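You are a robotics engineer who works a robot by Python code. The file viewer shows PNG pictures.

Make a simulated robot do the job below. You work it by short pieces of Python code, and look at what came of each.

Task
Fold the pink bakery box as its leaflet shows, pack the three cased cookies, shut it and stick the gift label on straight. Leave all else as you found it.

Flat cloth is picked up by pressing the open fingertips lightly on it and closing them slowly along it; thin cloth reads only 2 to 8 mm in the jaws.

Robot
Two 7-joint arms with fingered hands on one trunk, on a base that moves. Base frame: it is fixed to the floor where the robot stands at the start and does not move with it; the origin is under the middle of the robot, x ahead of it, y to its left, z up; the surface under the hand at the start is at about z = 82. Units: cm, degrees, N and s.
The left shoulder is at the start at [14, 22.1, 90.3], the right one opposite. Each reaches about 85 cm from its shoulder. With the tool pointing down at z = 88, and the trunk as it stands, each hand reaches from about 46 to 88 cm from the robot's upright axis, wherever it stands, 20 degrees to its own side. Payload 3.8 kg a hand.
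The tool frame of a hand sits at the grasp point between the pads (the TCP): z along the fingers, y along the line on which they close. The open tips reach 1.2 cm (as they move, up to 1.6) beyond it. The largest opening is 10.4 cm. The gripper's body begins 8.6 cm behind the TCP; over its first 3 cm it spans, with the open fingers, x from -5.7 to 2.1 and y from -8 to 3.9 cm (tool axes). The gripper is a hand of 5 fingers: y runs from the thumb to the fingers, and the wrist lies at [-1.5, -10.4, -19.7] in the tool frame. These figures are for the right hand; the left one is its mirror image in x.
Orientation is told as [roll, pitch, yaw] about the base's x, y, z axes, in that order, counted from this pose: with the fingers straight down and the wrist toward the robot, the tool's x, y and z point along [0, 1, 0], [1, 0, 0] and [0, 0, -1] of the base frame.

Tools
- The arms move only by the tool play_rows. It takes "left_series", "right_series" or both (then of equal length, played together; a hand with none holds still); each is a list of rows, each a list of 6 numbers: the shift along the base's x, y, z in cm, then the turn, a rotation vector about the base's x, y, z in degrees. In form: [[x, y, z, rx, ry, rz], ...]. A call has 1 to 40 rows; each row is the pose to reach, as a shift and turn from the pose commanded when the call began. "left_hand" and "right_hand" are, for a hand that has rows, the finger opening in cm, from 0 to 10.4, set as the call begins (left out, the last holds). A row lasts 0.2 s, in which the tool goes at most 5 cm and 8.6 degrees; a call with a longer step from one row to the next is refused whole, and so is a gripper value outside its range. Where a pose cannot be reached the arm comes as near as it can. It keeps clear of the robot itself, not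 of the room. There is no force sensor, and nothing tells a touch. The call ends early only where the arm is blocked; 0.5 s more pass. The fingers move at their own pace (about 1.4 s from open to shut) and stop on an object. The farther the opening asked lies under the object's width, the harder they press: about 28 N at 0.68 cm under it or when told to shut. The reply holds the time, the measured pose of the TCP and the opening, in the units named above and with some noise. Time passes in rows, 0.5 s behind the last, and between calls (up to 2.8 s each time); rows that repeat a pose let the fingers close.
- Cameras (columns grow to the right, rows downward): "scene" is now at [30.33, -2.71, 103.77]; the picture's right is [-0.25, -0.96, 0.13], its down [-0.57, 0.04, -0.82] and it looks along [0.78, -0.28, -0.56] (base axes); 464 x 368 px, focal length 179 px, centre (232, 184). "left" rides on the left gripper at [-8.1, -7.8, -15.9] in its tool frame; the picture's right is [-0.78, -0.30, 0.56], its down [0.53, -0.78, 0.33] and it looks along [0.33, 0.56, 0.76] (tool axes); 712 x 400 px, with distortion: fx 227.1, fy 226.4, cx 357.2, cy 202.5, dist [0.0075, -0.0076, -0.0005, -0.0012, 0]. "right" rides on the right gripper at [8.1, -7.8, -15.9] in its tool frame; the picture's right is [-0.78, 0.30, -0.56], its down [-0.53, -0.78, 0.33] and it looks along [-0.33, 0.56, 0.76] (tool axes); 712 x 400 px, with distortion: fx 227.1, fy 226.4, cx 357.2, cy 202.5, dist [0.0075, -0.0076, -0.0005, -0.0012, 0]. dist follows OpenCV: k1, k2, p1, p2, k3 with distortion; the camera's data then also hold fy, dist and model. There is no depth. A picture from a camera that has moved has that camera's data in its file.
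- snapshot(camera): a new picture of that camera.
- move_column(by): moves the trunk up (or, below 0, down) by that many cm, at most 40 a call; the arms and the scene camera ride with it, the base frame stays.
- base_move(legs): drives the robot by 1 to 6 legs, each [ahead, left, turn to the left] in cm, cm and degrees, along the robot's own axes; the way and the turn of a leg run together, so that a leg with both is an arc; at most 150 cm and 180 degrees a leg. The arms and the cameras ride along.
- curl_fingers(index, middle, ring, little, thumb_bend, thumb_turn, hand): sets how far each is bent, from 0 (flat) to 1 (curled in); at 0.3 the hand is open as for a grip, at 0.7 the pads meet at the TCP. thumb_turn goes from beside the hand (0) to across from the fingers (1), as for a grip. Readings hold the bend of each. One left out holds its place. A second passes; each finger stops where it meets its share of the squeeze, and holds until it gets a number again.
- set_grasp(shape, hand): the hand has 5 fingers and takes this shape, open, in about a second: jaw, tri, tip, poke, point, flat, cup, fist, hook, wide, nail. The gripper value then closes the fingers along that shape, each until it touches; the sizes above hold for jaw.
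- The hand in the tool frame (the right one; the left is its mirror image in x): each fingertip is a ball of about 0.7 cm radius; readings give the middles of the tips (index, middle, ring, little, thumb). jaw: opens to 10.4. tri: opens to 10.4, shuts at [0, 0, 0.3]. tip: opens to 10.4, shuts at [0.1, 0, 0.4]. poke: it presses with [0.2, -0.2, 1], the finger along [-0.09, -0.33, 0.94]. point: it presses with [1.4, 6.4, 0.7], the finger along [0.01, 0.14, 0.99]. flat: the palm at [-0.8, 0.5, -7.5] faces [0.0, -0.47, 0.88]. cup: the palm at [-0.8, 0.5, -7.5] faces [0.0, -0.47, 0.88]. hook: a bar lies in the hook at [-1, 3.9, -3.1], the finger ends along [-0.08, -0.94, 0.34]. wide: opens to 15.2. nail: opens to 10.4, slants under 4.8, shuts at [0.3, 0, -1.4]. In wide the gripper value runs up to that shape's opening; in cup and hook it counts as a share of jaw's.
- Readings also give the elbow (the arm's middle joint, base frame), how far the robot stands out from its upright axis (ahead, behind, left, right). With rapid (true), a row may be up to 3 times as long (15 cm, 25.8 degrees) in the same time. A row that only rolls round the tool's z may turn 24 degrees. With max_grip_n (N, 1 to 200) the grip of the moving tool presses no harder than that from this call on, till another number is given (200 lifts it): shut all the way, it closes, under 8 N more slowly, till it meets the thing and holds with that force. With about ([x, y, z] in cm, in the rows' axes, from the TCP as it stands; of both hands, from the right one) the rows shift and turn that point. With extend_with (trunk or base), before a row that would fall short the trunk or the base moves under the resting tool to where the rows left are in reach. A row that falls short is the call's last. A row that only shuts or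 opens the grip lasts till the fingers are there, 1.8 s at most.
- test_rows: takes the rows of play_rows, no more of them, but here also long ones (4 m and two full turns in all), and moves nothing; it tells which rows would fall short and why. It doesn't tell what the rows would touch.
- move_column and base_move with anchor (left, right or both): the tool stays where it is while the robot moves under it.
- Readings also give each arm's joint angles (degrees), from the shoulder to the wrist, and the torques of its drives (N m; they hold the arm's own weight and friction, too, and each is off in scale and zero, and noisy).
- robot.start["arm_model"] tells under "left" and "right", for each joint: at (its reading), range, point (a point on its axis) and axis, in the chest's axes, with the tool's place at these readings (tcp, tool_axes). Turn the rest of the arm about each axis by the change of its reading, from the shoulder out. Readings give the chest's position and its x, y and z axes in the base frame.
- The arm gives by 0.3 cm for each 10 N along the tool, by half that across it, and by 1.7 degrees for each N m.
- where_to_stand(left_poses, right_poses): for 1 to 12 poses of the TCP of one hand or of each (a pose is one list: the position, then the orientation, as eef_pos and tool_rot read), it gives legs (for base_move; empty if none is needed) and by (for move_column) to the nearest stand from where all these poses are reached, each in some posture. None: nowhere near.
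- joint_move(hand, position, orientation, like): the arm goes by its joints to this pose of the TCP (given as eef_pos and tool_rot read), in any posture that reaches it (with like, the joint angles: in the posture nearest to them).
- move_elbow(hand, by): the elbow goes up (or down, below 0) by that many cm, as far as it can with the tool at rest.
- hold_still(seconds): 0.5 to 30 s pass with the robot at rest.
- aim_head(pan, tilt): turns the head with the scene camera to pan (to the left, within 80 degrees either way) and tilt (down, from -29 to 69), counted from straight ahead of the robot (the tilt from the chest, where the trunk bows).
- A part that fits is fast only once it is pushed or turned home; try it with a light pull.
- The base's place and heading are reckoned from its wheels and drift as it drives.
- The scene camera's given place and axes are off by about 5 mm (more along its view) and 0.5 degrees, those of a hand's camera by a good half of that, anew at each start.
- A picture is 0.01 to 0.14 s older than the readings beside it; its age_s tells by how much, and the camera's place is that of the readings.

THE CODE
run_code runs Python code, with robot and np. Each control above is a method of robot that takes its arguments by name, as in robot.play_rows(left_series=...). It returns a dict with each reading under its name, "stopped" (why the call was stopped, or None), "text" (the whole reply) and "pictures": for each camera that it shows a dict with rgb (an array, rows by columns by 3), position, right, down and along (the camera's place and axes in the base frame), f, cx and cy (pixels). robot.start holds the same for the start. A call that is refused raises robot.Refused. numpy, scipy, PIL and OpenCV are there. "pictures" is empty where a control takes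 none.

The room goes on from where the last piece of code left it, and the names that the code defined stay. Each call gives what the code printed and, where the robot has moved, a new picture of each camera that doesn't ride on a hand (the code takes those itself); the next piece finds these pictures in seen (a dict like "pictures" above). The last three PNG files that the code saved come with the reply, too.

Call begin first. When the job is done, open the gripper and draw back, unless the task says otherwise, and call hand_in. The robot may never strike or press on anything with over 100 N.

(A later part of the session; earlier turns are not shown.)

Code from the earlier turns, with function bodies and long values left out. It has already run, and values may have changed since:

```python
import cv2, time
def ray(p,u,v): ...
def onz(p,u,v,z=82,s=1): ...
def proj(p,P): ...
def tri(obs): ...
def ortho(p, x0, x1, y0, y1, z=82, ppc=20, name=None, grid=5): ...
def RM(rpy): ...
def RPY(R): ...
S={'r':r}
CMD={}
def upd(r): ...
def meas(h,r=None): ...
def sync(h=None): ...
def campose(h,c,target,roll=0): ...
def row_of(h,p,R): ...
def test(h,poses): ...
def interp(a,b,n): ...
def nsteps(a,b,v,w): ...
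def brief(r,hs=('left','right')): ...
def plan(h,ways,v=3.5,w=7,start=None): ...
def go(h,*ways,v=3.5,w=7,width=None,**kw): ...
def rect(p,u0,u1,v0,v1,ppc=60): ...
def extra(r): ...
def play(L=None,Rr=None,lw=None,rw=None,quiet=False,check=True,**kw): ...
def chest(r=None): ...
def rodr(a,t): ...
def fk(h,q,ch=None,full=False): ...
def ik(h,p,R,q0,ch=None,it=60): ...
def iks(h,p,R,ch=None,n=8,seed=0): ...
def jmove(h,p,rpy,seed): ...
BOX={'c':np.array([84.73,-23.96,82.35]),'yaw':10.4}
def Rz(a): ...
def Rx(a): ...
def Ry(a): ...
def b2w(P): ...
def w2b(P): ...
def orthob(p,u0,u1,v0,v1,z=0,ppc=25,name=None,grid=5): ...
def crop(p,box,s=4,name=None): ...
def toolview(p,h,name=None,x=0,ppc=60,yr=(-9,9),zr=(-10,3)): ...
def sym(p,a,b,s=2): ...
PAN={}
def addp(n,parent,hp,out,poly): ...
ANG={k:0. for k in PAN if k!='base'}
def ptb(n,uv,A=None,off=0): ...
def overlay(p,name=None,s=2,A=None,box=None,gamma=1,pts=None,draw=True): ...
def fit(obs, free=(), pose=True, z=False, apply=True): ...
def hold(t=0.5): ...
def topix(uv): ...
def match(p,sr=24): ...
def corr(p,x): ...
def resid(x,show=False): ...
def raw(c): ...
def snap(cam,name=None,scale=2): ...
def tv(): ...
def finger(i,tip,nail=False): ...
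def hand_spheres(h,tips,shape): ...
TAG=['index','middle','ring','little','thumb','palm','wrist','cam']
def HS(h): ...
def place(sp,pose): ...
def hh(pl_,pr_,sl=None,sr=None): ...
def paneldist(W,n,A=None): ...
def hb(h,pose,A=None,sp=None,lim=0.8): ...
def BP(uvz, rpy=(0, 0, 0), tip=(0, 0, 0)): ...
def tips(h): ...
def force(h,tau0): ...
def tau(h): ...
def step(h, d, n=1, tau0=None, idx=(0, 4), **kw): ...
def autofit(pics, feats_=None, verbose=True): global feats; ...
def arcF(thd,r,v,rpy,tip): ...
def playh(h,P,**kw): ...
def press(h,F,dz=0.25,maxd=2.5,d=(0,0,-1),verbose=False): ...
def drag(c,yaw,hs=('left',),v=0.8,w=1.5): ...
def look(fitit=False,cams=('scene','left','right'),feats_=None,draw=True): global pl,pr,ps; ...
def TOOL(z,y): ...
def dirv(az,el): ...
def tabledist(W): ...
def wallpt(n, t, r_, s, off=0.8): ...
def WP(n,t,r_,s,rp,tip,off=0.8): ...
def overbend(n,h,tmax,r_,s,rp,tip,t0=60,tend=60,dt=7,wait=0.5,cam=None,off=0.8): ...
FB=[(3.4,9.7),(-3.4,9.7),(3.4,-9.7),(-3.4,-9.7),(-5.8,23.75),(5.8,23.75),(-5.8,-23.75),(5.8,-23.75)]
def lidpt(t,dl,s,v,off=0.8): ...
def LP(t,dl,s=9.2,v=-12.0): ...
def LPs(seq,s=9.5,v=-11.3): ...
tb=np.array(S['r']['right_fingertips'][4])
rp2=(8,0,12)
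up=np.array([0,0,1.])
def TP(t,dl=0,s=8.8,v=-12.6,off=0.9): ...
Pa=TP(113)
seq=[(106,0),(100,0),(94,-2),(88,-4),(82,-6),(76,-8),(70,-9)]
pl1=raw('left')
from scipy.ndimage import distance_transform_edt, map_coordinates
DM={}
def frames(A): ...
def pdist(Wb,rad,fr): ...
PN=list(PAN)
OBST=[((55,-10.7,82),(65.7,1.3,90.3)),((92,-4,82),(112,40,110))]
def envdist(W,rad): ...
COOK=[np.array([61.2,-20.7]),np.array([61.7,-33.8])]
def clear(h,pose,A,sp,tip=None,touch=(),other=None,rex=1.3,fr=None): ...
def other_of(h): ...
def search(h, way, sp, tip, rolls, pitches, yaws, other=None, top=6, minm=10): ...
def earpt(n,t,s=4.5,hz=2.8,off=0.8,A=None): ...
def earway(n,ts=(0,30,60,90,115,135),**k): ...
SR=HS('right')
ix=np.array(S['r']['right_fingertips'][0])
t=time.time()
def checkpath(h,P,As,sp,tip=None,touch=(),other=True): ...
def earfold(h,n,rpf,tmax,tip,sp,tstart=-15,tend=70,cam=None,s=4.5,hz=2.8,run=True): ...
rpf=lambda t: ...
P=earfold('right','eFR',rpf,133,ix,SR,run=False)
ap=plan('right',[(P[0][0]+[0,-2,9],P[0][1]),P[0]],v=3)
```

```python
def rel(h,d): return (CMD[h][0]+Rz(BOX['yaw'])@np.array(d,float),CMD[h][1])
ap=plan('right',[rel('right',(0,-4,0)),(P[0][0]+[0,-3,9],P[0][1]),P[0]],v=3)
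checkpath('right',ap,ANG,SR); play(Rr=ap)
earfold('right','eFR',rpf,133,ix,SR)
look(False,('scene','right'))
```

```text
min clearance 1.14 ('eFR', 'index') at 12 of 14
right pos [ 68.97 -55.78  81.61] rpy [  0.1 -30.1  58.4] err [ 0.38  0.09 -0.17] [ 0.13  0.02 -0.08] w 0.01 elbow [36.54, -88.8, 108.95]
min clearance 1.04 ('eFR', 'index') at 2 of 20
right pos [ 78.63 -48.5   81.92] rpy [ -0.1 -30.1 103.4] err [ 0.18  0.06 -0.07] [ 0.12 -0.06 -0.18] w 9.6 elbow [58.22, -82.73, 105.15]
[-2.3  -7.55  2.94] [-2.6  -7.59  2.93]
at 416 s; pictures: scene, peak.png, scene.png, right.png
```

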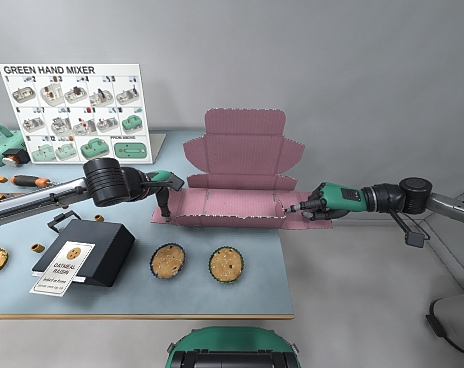

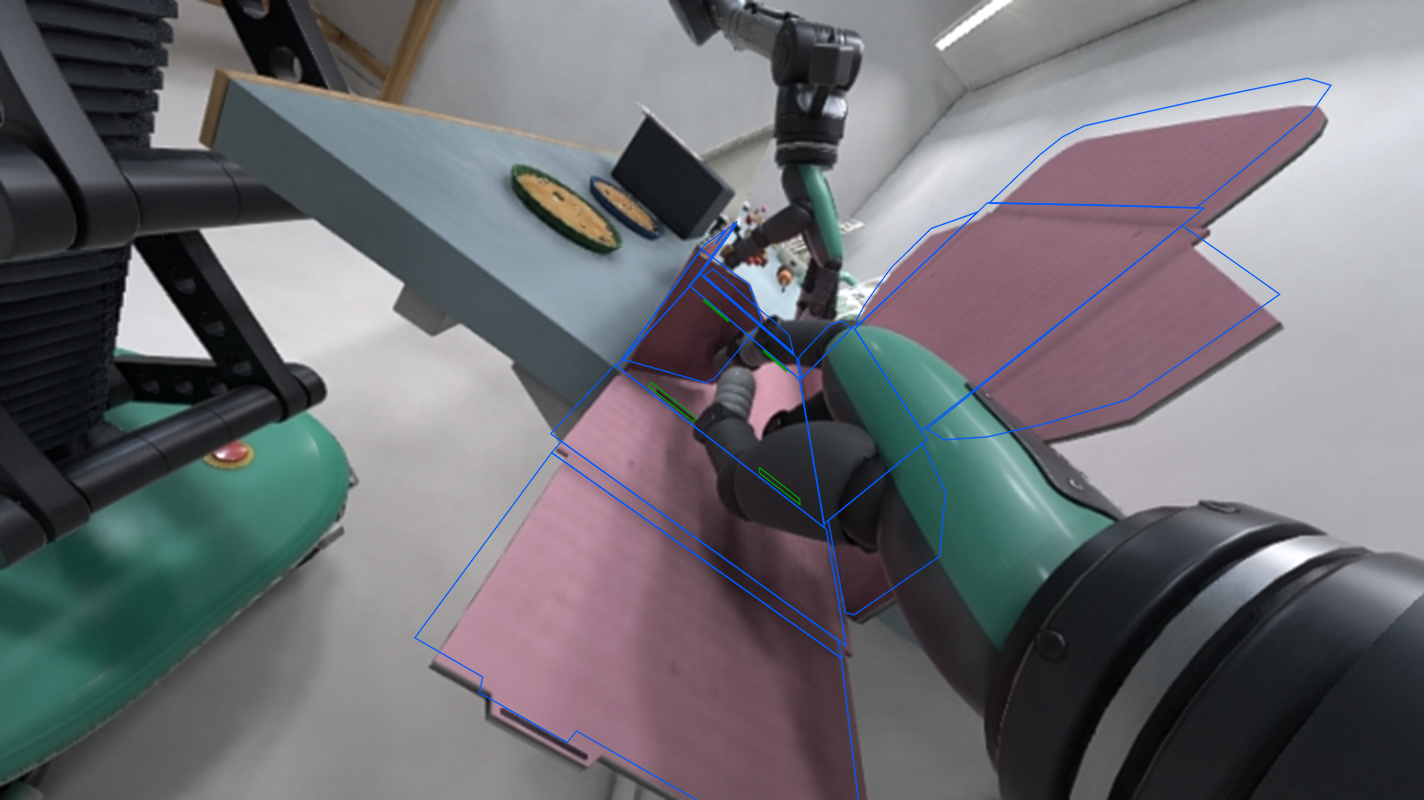

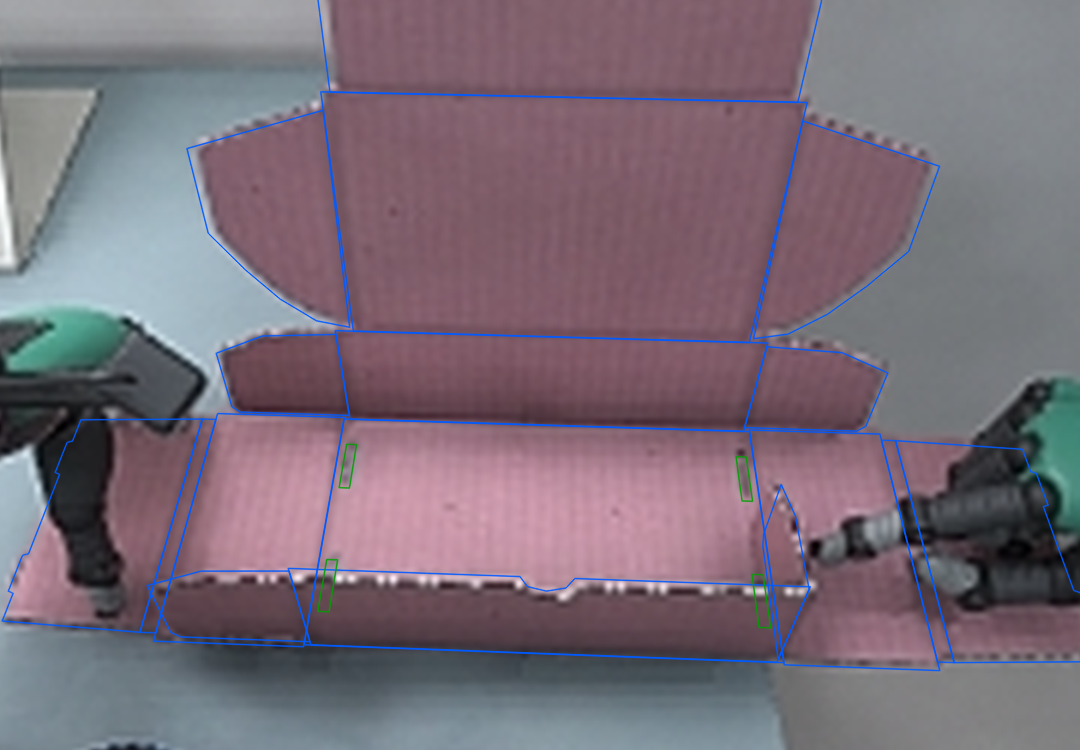

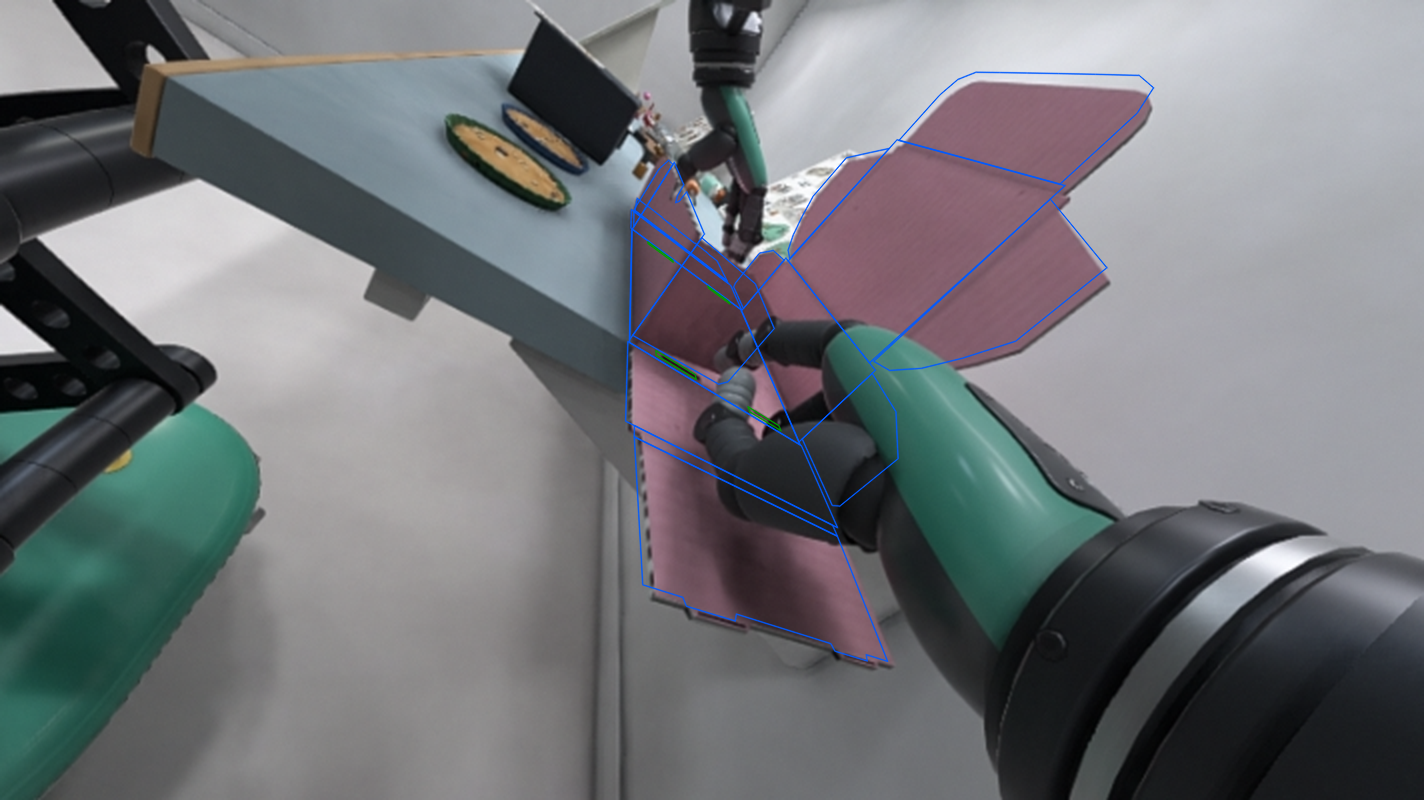

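```python
ANG.update(eFR=91,F=87)
search('right',earway('eBR',ts=(-12,0,30,60,90,115,133)),SR,ix,range(0,61,10),range(-40,16,10),range(10,91,10),other_of('right'),top=8)
```

```text
(20, -30, 80) 0.8 ('eBR', 'index', 6) with other 0.8 margin [19. 29.] [ 38.  36. -22.  79. 110. -86. -64.]
(30, -20, 60) 0.8 ('eBR', 'index', 6) with other 0.8 margin [35. 41.] [ 27.  43. -18.  96. 106. -74. -40.]
(40, -10, 40) 0.8 ('eFR', 'thumb', 6) with other 0.8 margin [46. 35.] [ 18.  51. -15. 109. 101. -60. -13.]
(30, -20, 50) 0.8 ('eBR', 'index', 0) with other 0.8 margin [48. 38.] [ 17.  45. -12. 106. 101. -64. -32.]
(20, -30, 70) 0.7 ('eBR', 'index', 0) with other 0.7 margin [31. 38.] [ 27.  38. -14.  91. 107. -77. -58.]
(20, -20, 60) 0.7 ('eBR', 'index', 0) with other 0.7 margin [47. 39.] [ 23.  48. -17. 105. 101. -65. -40.]
(20, -20, 70) 0.7 ('eBR', 'index', 6) with other 0.7 margin [34. 40.] [ 33.  45. -23.  95. 105. -75. -48.]
(30, -10, 50) 0.6 ('eBR', 'index', 6) with other 0.6 margin [49. 37.] [ 28.  55. -24. 107. 101. -62. -21.]
at 416 s; pictures: none, as the robot has not moved
```

```python
rpf=lambda t:(30,-20,55)
P=earfold('right','eBR',rpf,133,ix,SR,tstart=-12,run=False)
a0=(P[0][0]+Rz(BOX['yaw'])@[0.5,-5,1],P[0][1])
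ap=plan('right',[rel('right',(0,-7,2)),(a0[0]+Rz(BOX['yaw'])@[-4,-2,1],a0[1]),a0],v=3)+plan('right',[P[0]],v=1.5,start=a0)
if checkpath('right',ap[1:],ANG,SR,ix,('eBR',))>0.3:
    play(Rr=ap)
    earfold('right','eBR',rpf,133,ix,SR,tstart=-12)
    look(False,('scene','left'))
```

```text
min clearance 0.98 ('eBR', 'index') at 19 of 20
min clearance 1.32 ('eBR', 'thumb') at 12 of 13
right pos [ 84.95 -54.91  82.05] rpy [ 30.1 -20.   58.7] err [-0.04  0.13 -0.16] [0.05 0.08 0.21] w 0.0 elbow [57.05, -83.25, 103.69]
min clearance 0.98 ('eBR', 'index') at 19 of 20
right pos [ 78.81 -48.7   82.08] rpy [ 30.  -20.3  58.6] err [-0.07  0.07 -0.03] [ 0.26 -0.16  0.07] w 0.0 elbow [54.72, -84.76, 104.54]
[ 2.44 -7.57  2.75] [ 2.45 -7.59  2.73]
at 427 s; pictures: scene, peak.png, scene.png, left.png
```

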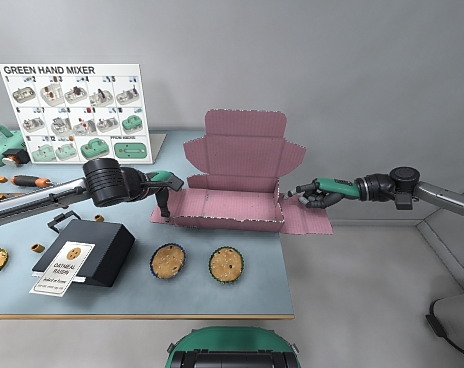

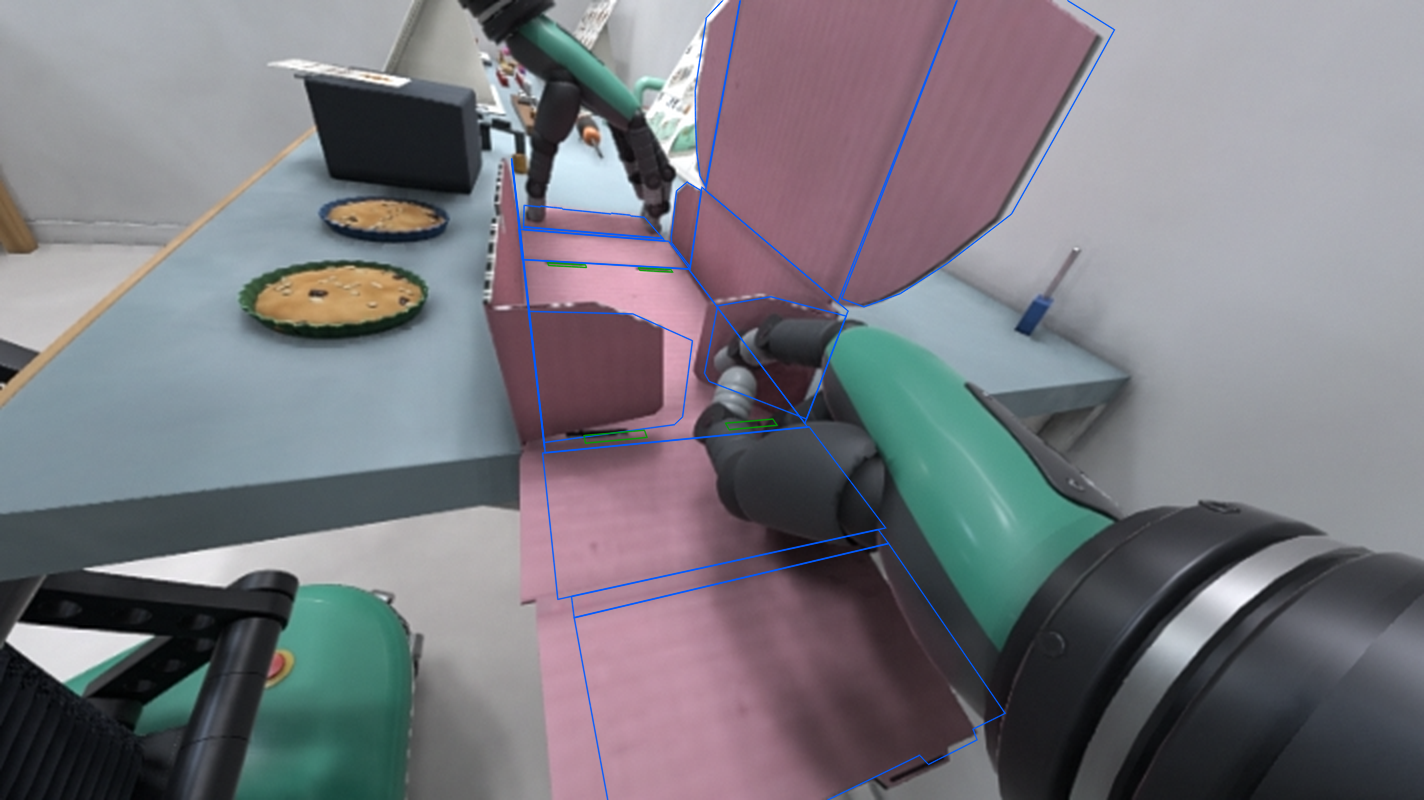

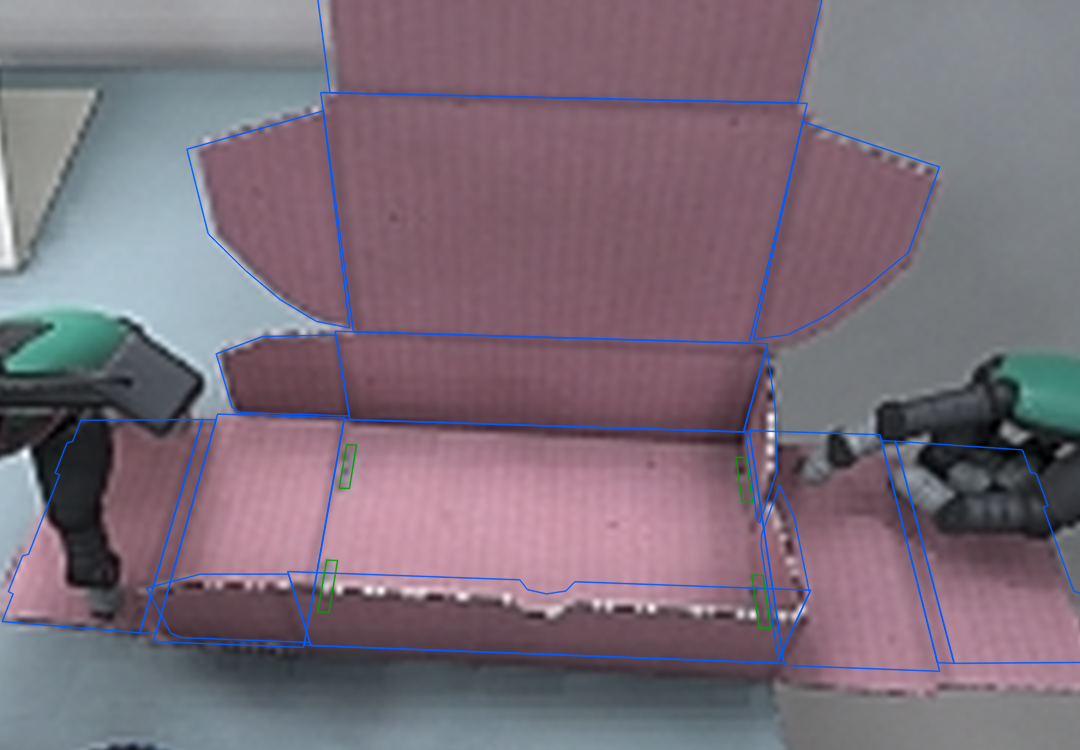

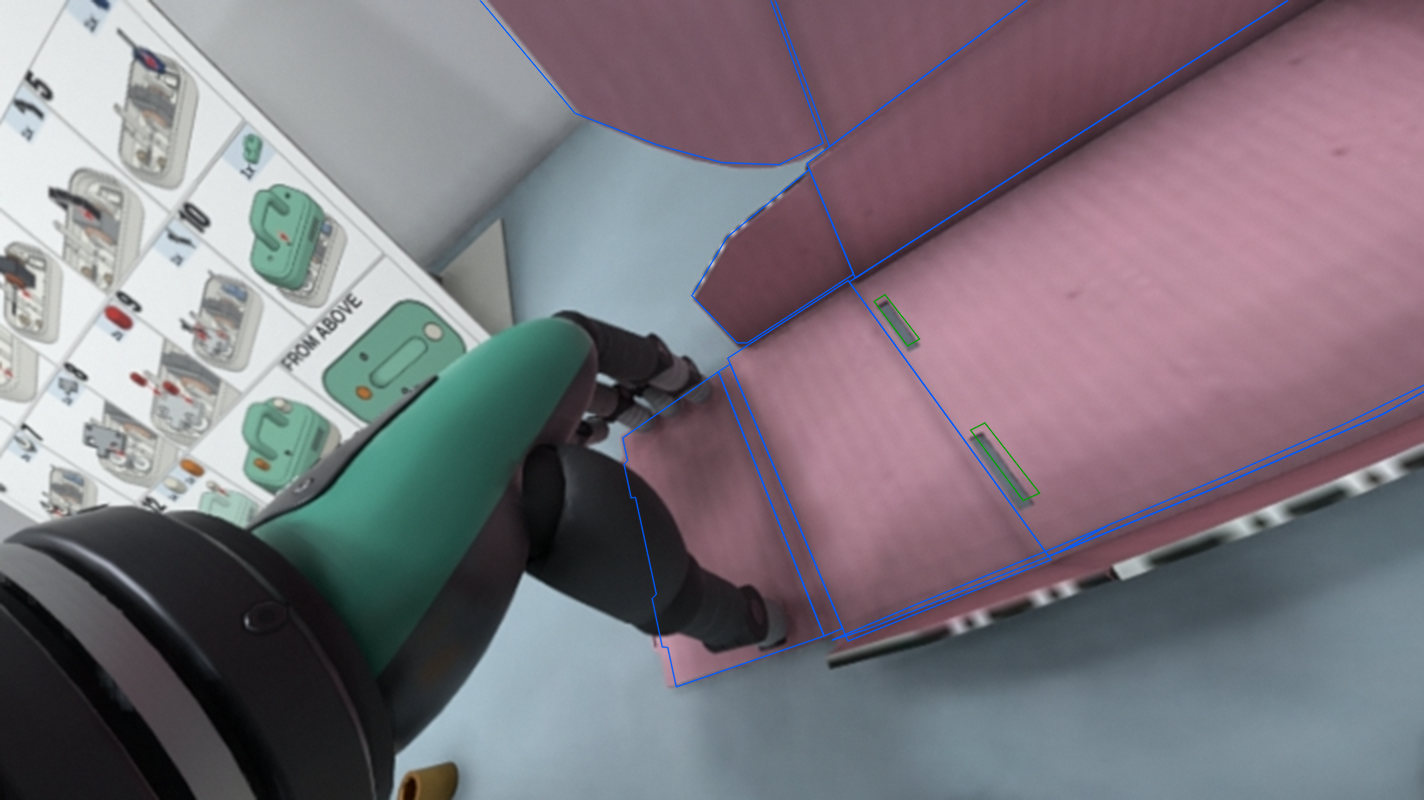

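```python
r=go('right',rel('right',(0,-5,3)),rel('right',(-4,-5,12)),quiet=True)
r=go('left',rel('left',(0,0,5)),rel('left',(0,3,10)),v=2,quiet=True)
upd(robot.set_grasp(shape='tip',hand='right')); play(Rr=[CMD['right']]*4,rw=6,quiet=True); upd(robot.set_grasp(shape='point',hand='left')); hold(1)
ANG.update(F=83,eBR=90)
look(True,('scene','left'),FB)
SR=HS('right'); SL=HS('left'); il=np.array(S['r']['left_fingertips'][0])
for u,v,ya in ((-1,-2.5,80),(-1,-2.5,60),(0,-2.5,45),(-1.5,-2,90)):
    Rh=BP((u,v,2.2),(0,0,ya),(0,0,0.4)); print(u,v,ya,clear('right',Rh,ANG,SR),ik('right',*Rh,S['r']['right_joint angles'])[1:])
```

```text
shift [-0.48  0.15  0.   -1.55] {} res [0.09 0.04 0.12 0.11 0.2  0.19 0.1  0.03 0.11 0.09 0.15]
{'c': array([ 77.4 , -35.66,  82.2 ]), 'yaw': np.float64(1.9772921443241167)}
-1 -2.5 80 (np.float64(1.4100000000000132), 'base', 'index') (np.float64(2.4999851415428563e-14), np.float64(28.33286532418012))
-1 -2.5 60 (np.float64(1.307561938136656), 'lid', 'palm') (np.float64(6.125261659762412e-15), np.float64(21.11262428127621))
0 -2.5 45 (np.float64(0.5291414414267331), 'lid', 'palm') (np.float64(2.4240341659001026e-15), np.float64(19.229930104352803))
-1.5 -2 90 (np.float64(1.4100000000000132), 'base', 'index') (np.float64(7.252676922756306e-14), np.float64(31.70589314650522))
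at 436 s; pictures: scene, scene.png, left.png
```

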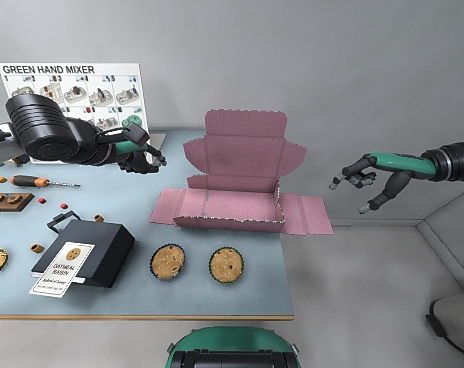

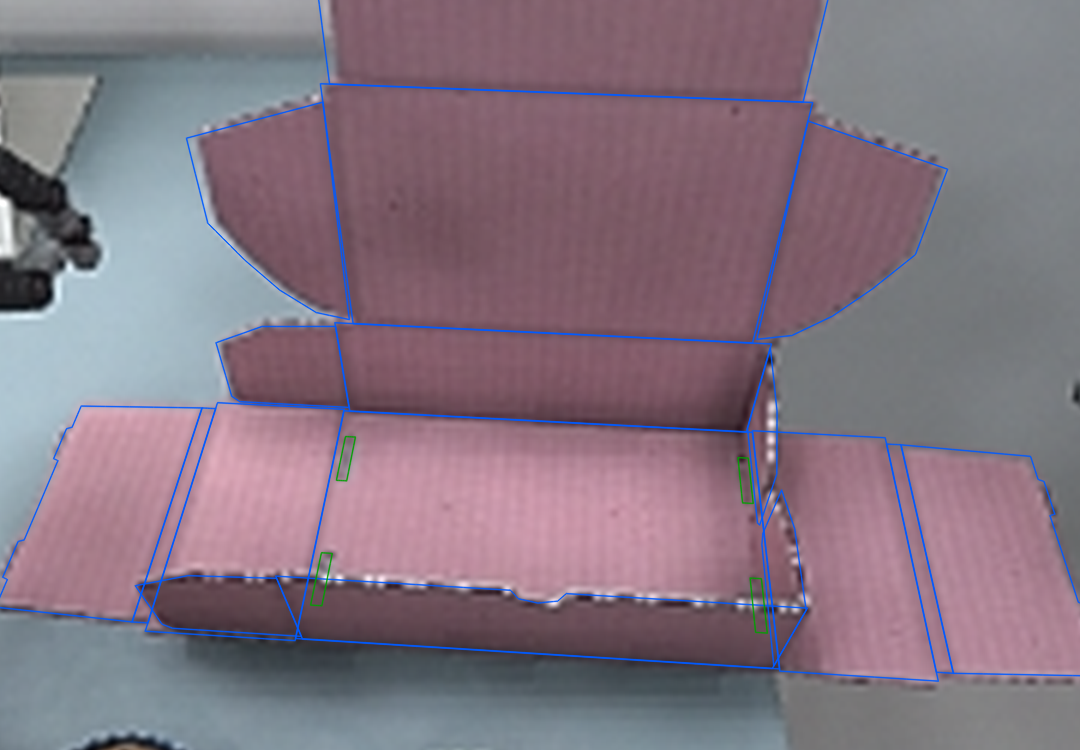

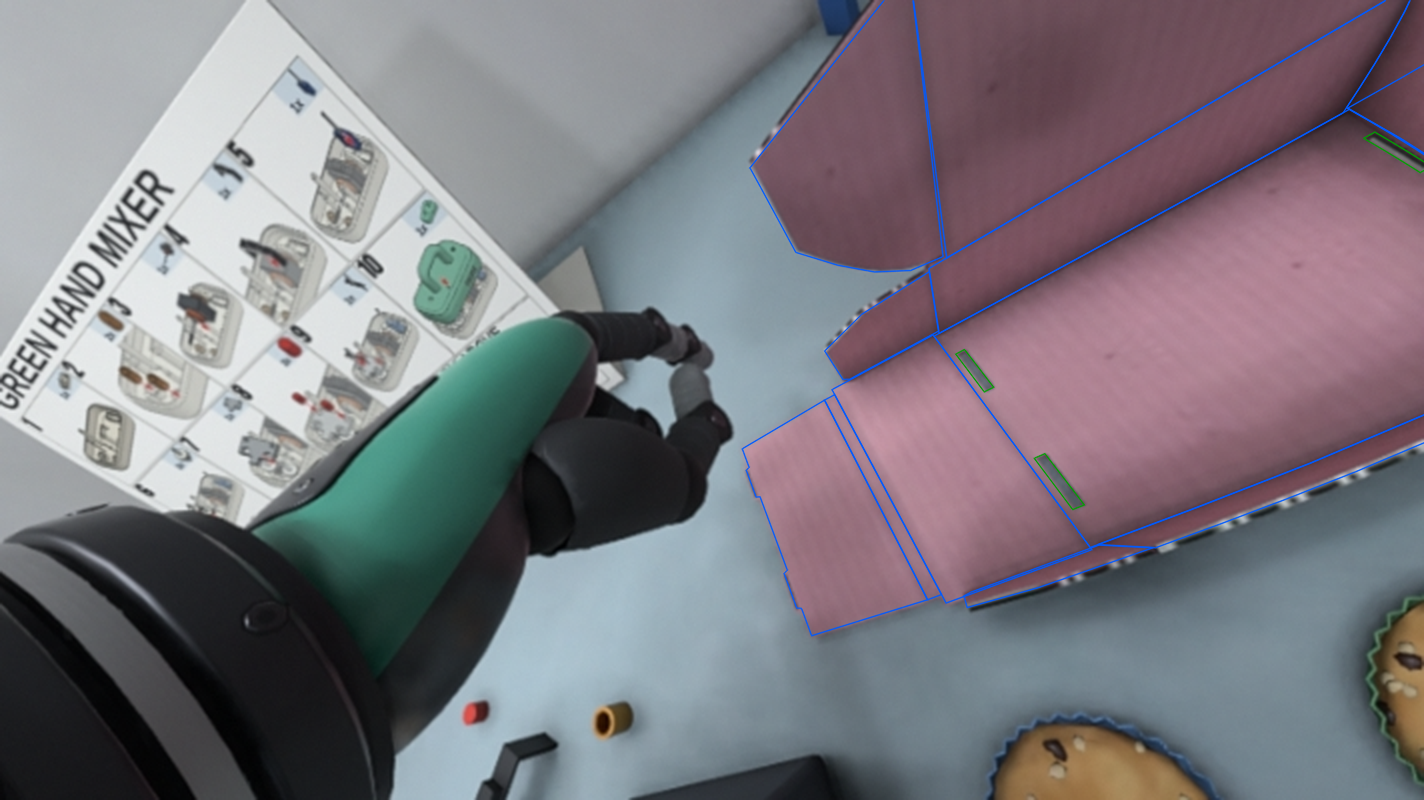

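```python
Rh=BP((-1,-2.5,1.7),(0,3,80),(0,0,0.4))
ap=plan('right',[(Rh[0]+Rz(BOX['yaw'])@[-3,-8,14],Rh[1]),(Rh[0]+[0,0,9],Rh[1]),Rh])
checkpath('right',ap,ANG,SR); play(Rr=ap); press('right',14)
O=other_of('left')
print('front'); 
for n in ('eFL','eBL'):
    print(n); search('left',earway(n,ts=(-12,0,30,60,90,115,133)),SL,il,range(-45,31,15),range(-45,16,15),range(-105,1,15),O,top=5)
rpf=lambda t:(0,-25,-np.interp(t,[0,130],[55,100]))
P=earfold('left','eFL',rpf,133,il,SL,run=False)
```

```text
min clearance 0.72 ('base', 'index') at 11 of 12
right pos [ 76.52 -38.    84.18] rpy [ 0.2  3.2 82.1] err [ 0.03  0.17 -0.12] [-0.17  0.23  0.11] w 6.04 elbow [63.41, -77.48, 104.89]
right pressed 1.45 F [-1.63  1.54 15.3 ] tips [-0.25  1.09  1.08 -0.03 -2.7   6.2  -1.53 -6.13  1.35]
front
eFL
(15, 0, -105) 0.3 ('eFL', 'index', 6) with other 0.3 margin [24. 35.] [ 60.  53. -51. 109.  97. -73. -69.]
(15, -15, -105) 0.3 ('eFL', 'index', 0) with other 0.3 margin [33. 41.] [ 44.  48. -36. 103. 104. -74. -80.]
(-45, 15, -60) 0.2 ('eFL', 'index', 3) with other 0.2 margin [31. 28.] [ 61.  48. -54.  94. 110. -87.  -5.]
(15, 0, -90) 0.2 ('eFL', 'index', 6) with other 0.2 margin [15. 24.] [ 56.  60. -51. 120.  88. -63. -51.]
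(-45, -15, -60) 0.1 ('eFL', 'index', 2) with other 0.1 margin [34. 32.] [ 35.  42. -28.  92. 113. -83. -33.]
eBL
(-45, 15, -15) 1.0 ('eBL', 'thumb', 1) with other 1.0 margin [41. 25.] [ 42.  61. -43. 119.  87. -55.  42.]
(-45, 0, -30) 1.0 ('eBL', 'index', 6) with other 1.0 margin [50. 34.] [ 29.  51. -28. 110.  96. -60.   6.]
(-30, -15, -45) 0.8 ('eBL', 'index', 0) with other 0.8 margin [49. 38.] [ 27.  47. -24. 106.  97. -61. -22.]
(-30, 15, 0) 0.8 ('eBL', 'index', 0) with other 0.8 margin [28. 15.] [ 57.  60. -57. 129.  62. -64.  73.]
(-30, 0, -30) 0.8 ('eBL', 'index', 6) with other 0.8 margin [42. 26.] [ 43.  61. -43. 118.  85. -53.  16.]
min clearance -1.72 ('env', 'wrist') at 0 of 20
at 442 s; pictures: scene
```

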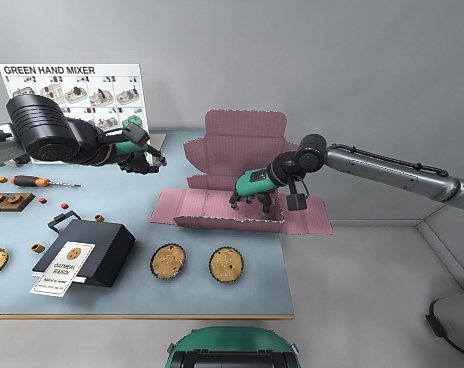

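```python
Rh=BP((-1,-2.5,1.7),(0,-0.5,80),(0,0,0.4))
go('right',Rh,v=1,quiet=True); press('right',14)
O=other_of('left')
for ts in ((-12,0,25),(40,60,80),(90,115,133)):
    print(ts); search('left',earway('eFL',ts=ts,hz=3.2),SL,il,range(-30,31,10),range(-40,21,10),range(-110,1,10),O,top=7,minm=8)
```

```text
right pressed 1.7 F [-0.83 -1.28 17.32] tips [-0.32  1.24  0.94 -0.17 -2.9   6.04 -1.72 -6.22  1.03]
(-12, 0, 25)
(30, 20, -110) 1.3 ('eFL', 'index', 2) with other 1.3 margin [ 8. 14.] [ 62.  72. -54. 130.  86. -66. -76.]
(30, 10, -110) 1.3 ('eFL', 'thumb', 0) with other 1.3 margin [13. 19.] [ 51.  73. -45. 125.  97. -61. -85.]
(30, 0, -110) 1.2 ('eFL', 'index', 0) with other 1.2 margin [19. 25.] [ 37.  71. -32. 119. 107. -61. -94.]
(30, 0, -100) 1.1 ('env', 'thumb', 0) with other 1.1 margin [12. 18.] [ 40.  81. -40. 126. 105. -48. -84.]
(20, 0, -100) 0.9 ('eFL', 'index', 0) with other 0.9 margin [18. 24.] [ 45.  72. -40. 120. 103. -63. -76.]
(20, 0, -110) 0.9 ('eFL', 'index', 0) with other 0.9 margin [24. 30.] [ 48.  65. -40. 114. 105. -72. -86.]
(20, 10, -110) 0.9 ('eFL', 'index', 2) with other 0.9 margin [19. 25.] [ 60.  67. -51. 119.  97. -72. -78.]
(40, 60, 80)
(20, -10, -110) 1.1 ('eFL', 'index', 0) with other 1.1 margin [39. 38.] [ 45.  52. -34. 102. 106. -77. -88.]
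(10, -20, -80) 1.1 ('eFL', 'index', 0) with other 1.1 margin [26. 28.] [ 20.  61. -19. 116. 105. -56. -66.]
(10, -20, -90) 1.0 ('eFL', 'index', 0) with other 1.0 margin [35. 37.] [ 28.  53. -21. 107. 106. -70. -74.]
(20, -10, -100) 1.0 ('eFL', 'index', 2) with other 1.0 margin [31. 34.] [ 38.  58. -31. 110. 103. -68. -80.]
(10, -30, -110) 1.0 ('eFL', 'index', 0) with other 1.0 margin [25. 23.] [ 43.  39. -28.  82. 114. -92. -93.]
(30, -10, -110) 1.0 ('env', 'cam', 0) with other 1.0 margin [33. 35.] [ 33.  54. -24. 109. 104. -71. -95.]
(30, -10, -100) 1.0 ('env', 'cam', 0) with other 1.0 margin [25. 27.] [ 27.  62. -24. 117. 103. -57. -86.]
(90, 115, 133)
(-30, -20, -60) 1.6 ('eFL', 'index', 0) with other 1.6 margin [44. 40.] [ 26.  46. -22. 104. 107. -72. -38.]
(-30, -10, -50) 1.5 ('eFL', 'index', 0) with other 1.5 margin [33. 29.] [ 28.  57. -28. 115. 102. -61. -19.]
(-20, -20, -60) 1.5 ('eFL', 'index', 0) with other 1.5 margin [35. 32.] [ 23.  52. -21. 112. 103. -63. -39.]
(-30, -20, -70) 1.4 ('eFL', 'index', 0) with other 1.4 margin [34. 34.] [ 37.  43. -30.  94. 111. -81. -45.]
(-20, -20, -70) 1.4 ('eFL', 'index', 0) with other 1.4 margin [44. 41.] [ 32.  47. -27. 103. 107. -73. -46.]
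(-10, -20, -60) 1.4 ('eFL', 'index', 0) with other 1.4 margin [27. 24.] [ 22.  62. -26. 120. 100. -49. -38.]
(-30, -10, -60) 1.3 ('eFL', 'index', 0) with other 1.3 margin [42. 38.] [ 37.  52. -32. 106. 106. -72. -28.]
at 447 s; pictures: scene
```

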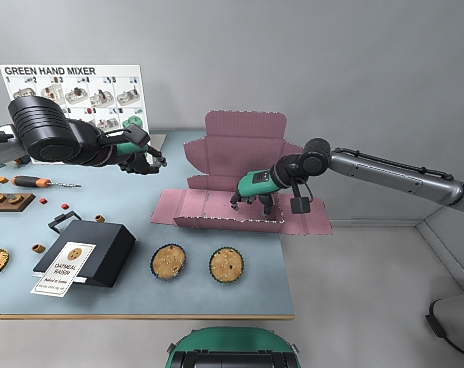

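```python
OBST.append(((64,-1,82),(76,26,86.5))); OBST.append(((76,13,82),(84,40,85)))
def blend(keys):
    ts=[k[0] for k in keys]; V=np.array([k[1] for k in keys],float)
    return lambda t: tuple(np.interp(t,ts,V[:,i]) for i in range(3))
def envmin(h,P,sp,skip=(0,1,2,3,4)):
    m=~np.isin(sp[:,4],skip); return round(min(envdist(q[0]+sp[m,:3]@q[1].T,sp[m,3]).min() for q in P),1)
rpf=blend([(0,(20,3,-105)),(50,(12,-12,-100)),(90,(0,-18,-90)),(130,(-5,-20,-90))])
P=earfold('left','eFL',rpf,133,il,SL,tstart=-12,hz=3.2,run=False); print(envmin('left',P,SL))
ap=plan('left',[(P[0][0]+[-1,1,12],P[0][1]),(P[0][0]+[-0.5,0,3],P[0][1]),P[0]],v=3)
c=checkpath('left',ap,ANG,SL,il,('eFL',)); print(envmin('left',ap,SL),test('left',ap+P[1:])[:150])
```

```text
min clearance 0.83 ('eFL', 'index') at 5 of 20
4.2
min clearance 1.74 ('eFL', 'thumb') at 21 of 22
Traceback (most recent call last):
  File "code85", line 11, in <module>
    c=checkpath('left',ap,ANG,SL,il,('eFL',)); print(envmin('left',ap,SL),test('left',ap+P[1:])[:150])
                                                                          ~~~~^^^^^^^^^^^^^^^^^
  File "code4", line 29, in test
    r=robot.test_rows(**{h+'_series':[row_of(h,p,R) for p,R in poses]}); return r['text']
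Refused: the rows must be a list of 1 to 40 entries
at 447 s; pictures: none, as the robot has not moved
```

```python
play(L=ap)
earfold('left','eFL',rpf,133,il,SL,tstart=-12,hz=3.2,cam='right')
look(False,('scene','right'))
```

```text
left pos [ 70.98 -15.99  85.8 ] rpy [  19.8    2.7 -102.8] err [-0.07 -0.04 -0.18] [-0.25  0.26  0.23] w 0.0 elbow [40.87, 12.54, 107.66]
min clearance 0.83 ('eFL', 'index') at 5 of 20
left pos [ 75.48 -22.29  83.35] rpy [ -5.4 -20.  -87.6] err [ 0.02 -0.04 -0.23] [-0.01  0.38  0.29] w 0.0 elbow [49.35, 8.82, 102.32]
[-2.68  7.68  3.46] [-2.91  7.59  3.65]
at 460 s; pictures: scene, peak.png, scene.png, right.png
```

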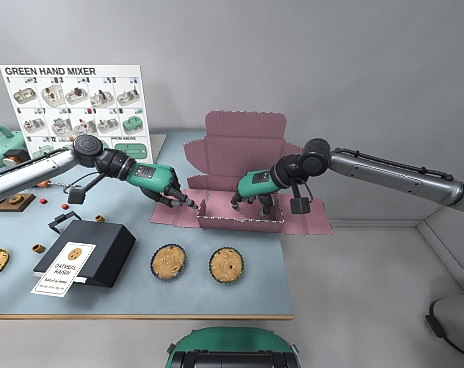

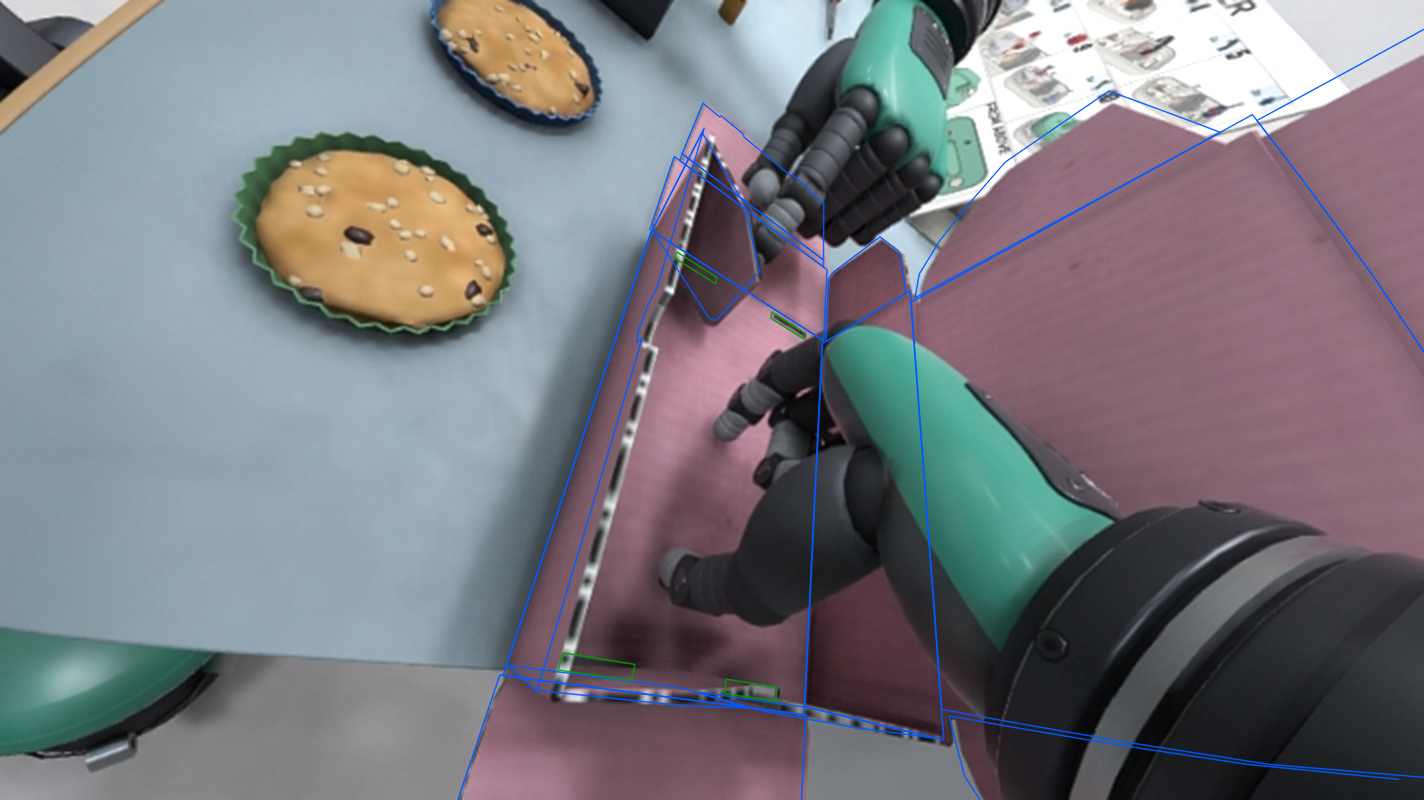

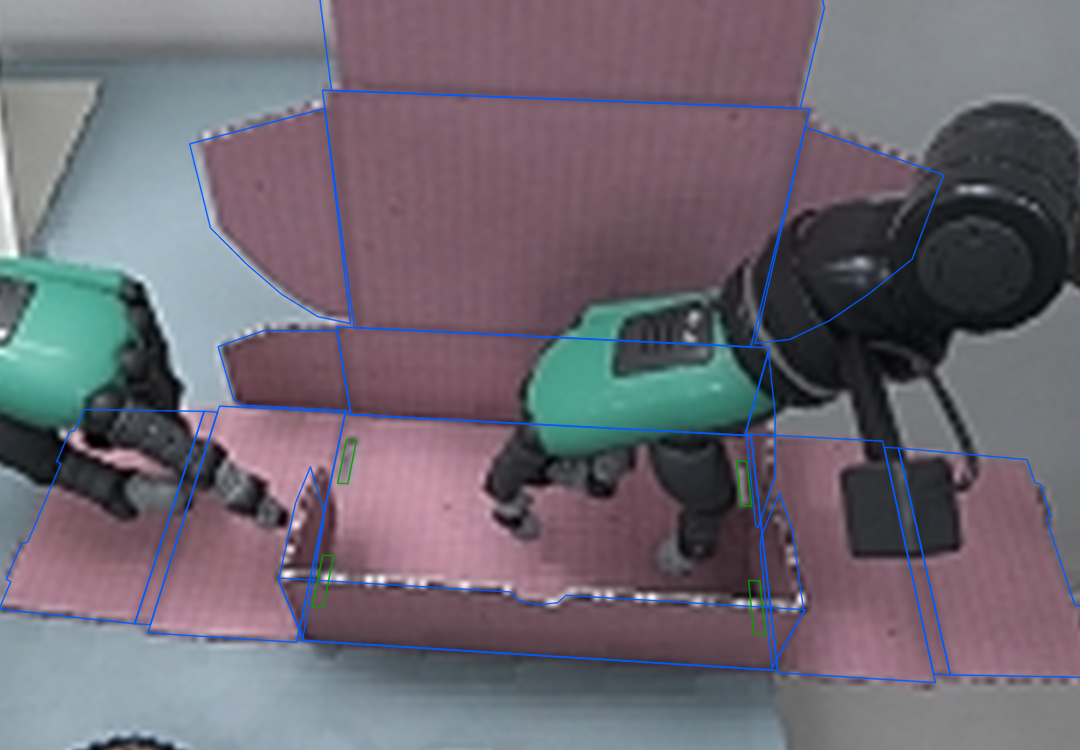

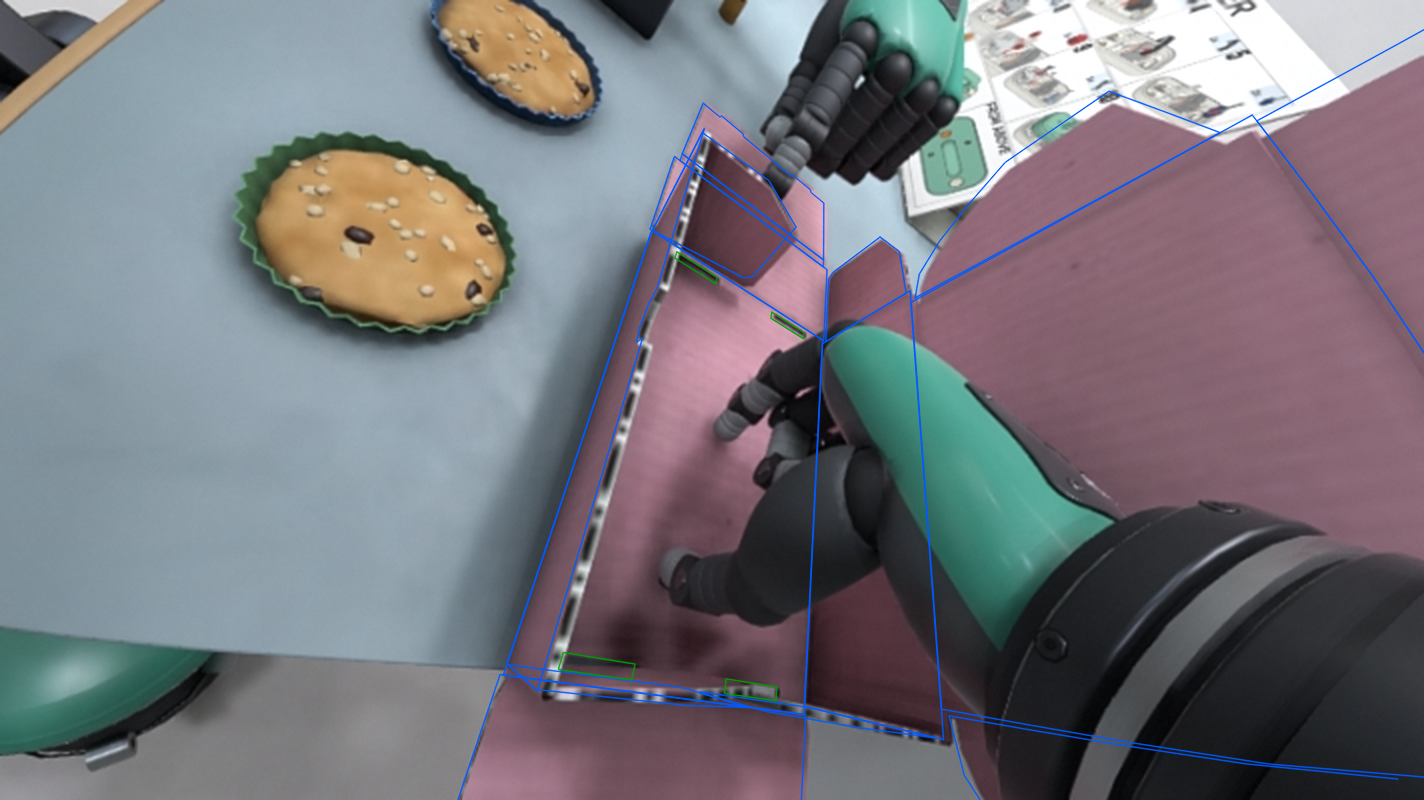

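```python
ANG.update(eFL=93,F=85)
rpf=lambda t:(-35,-12,-45)
P=earfold('left','eBL',rpf,133,il,SL,tstart=-12,run=False); print(envmin('left',P,SL))
a0=(P[0][0]+Rz(BOX['yaw'])@[0.5,4.5,1.5],P[0][1])
ap=plan('left',[rel('left',(0,6,3)),(a0[0]+Rz(BOX['yaw'])@[-4,1,2],a0[1]),a0],v=3)+plan('left',[P[0]],v=1.5,start=a0)
print(envmin('left',ap,SL))
if checkpath('left',ap[1:],ANG,SL,il,('eBL',))>0.4:
    play(L=ap)
    earfold('left','eBL',rpf,133,il,SL,tstart=-12,cam='right')
    look(False,('scene','right'))
```

```text
min clearance 0.85 ('eBL', 'index') at 19 of 20
2.8
2.8
min clearance 1.0 ('eBL', 'thumb') at 15 of 16
left pos [ 81.59 -16.31  82.73] rpy [-35.3 -12.1 -42.9] err [ 0.09 -0.09 -0.18] [-0.28  0.13  0.06] w 0.01 elbow [48.98, 8.95, 102.68]
min clearance 0.85 ('eBL', 'index') at 19 of 20
left pos [ 76.09 -23.08  82.6 ] rpy [-35.2 -12.2 -42.8] err [ 0.08 -0.04 -0.21] [-0.28 -0.01  0.18] w 9.58 elbow [46.49, 10.44, 103.37]
[2.59 7.61 2.51] [2.45 7.59 2.73]
at 471 s; pictures: scene, peak.png, scene.png, right.png
```

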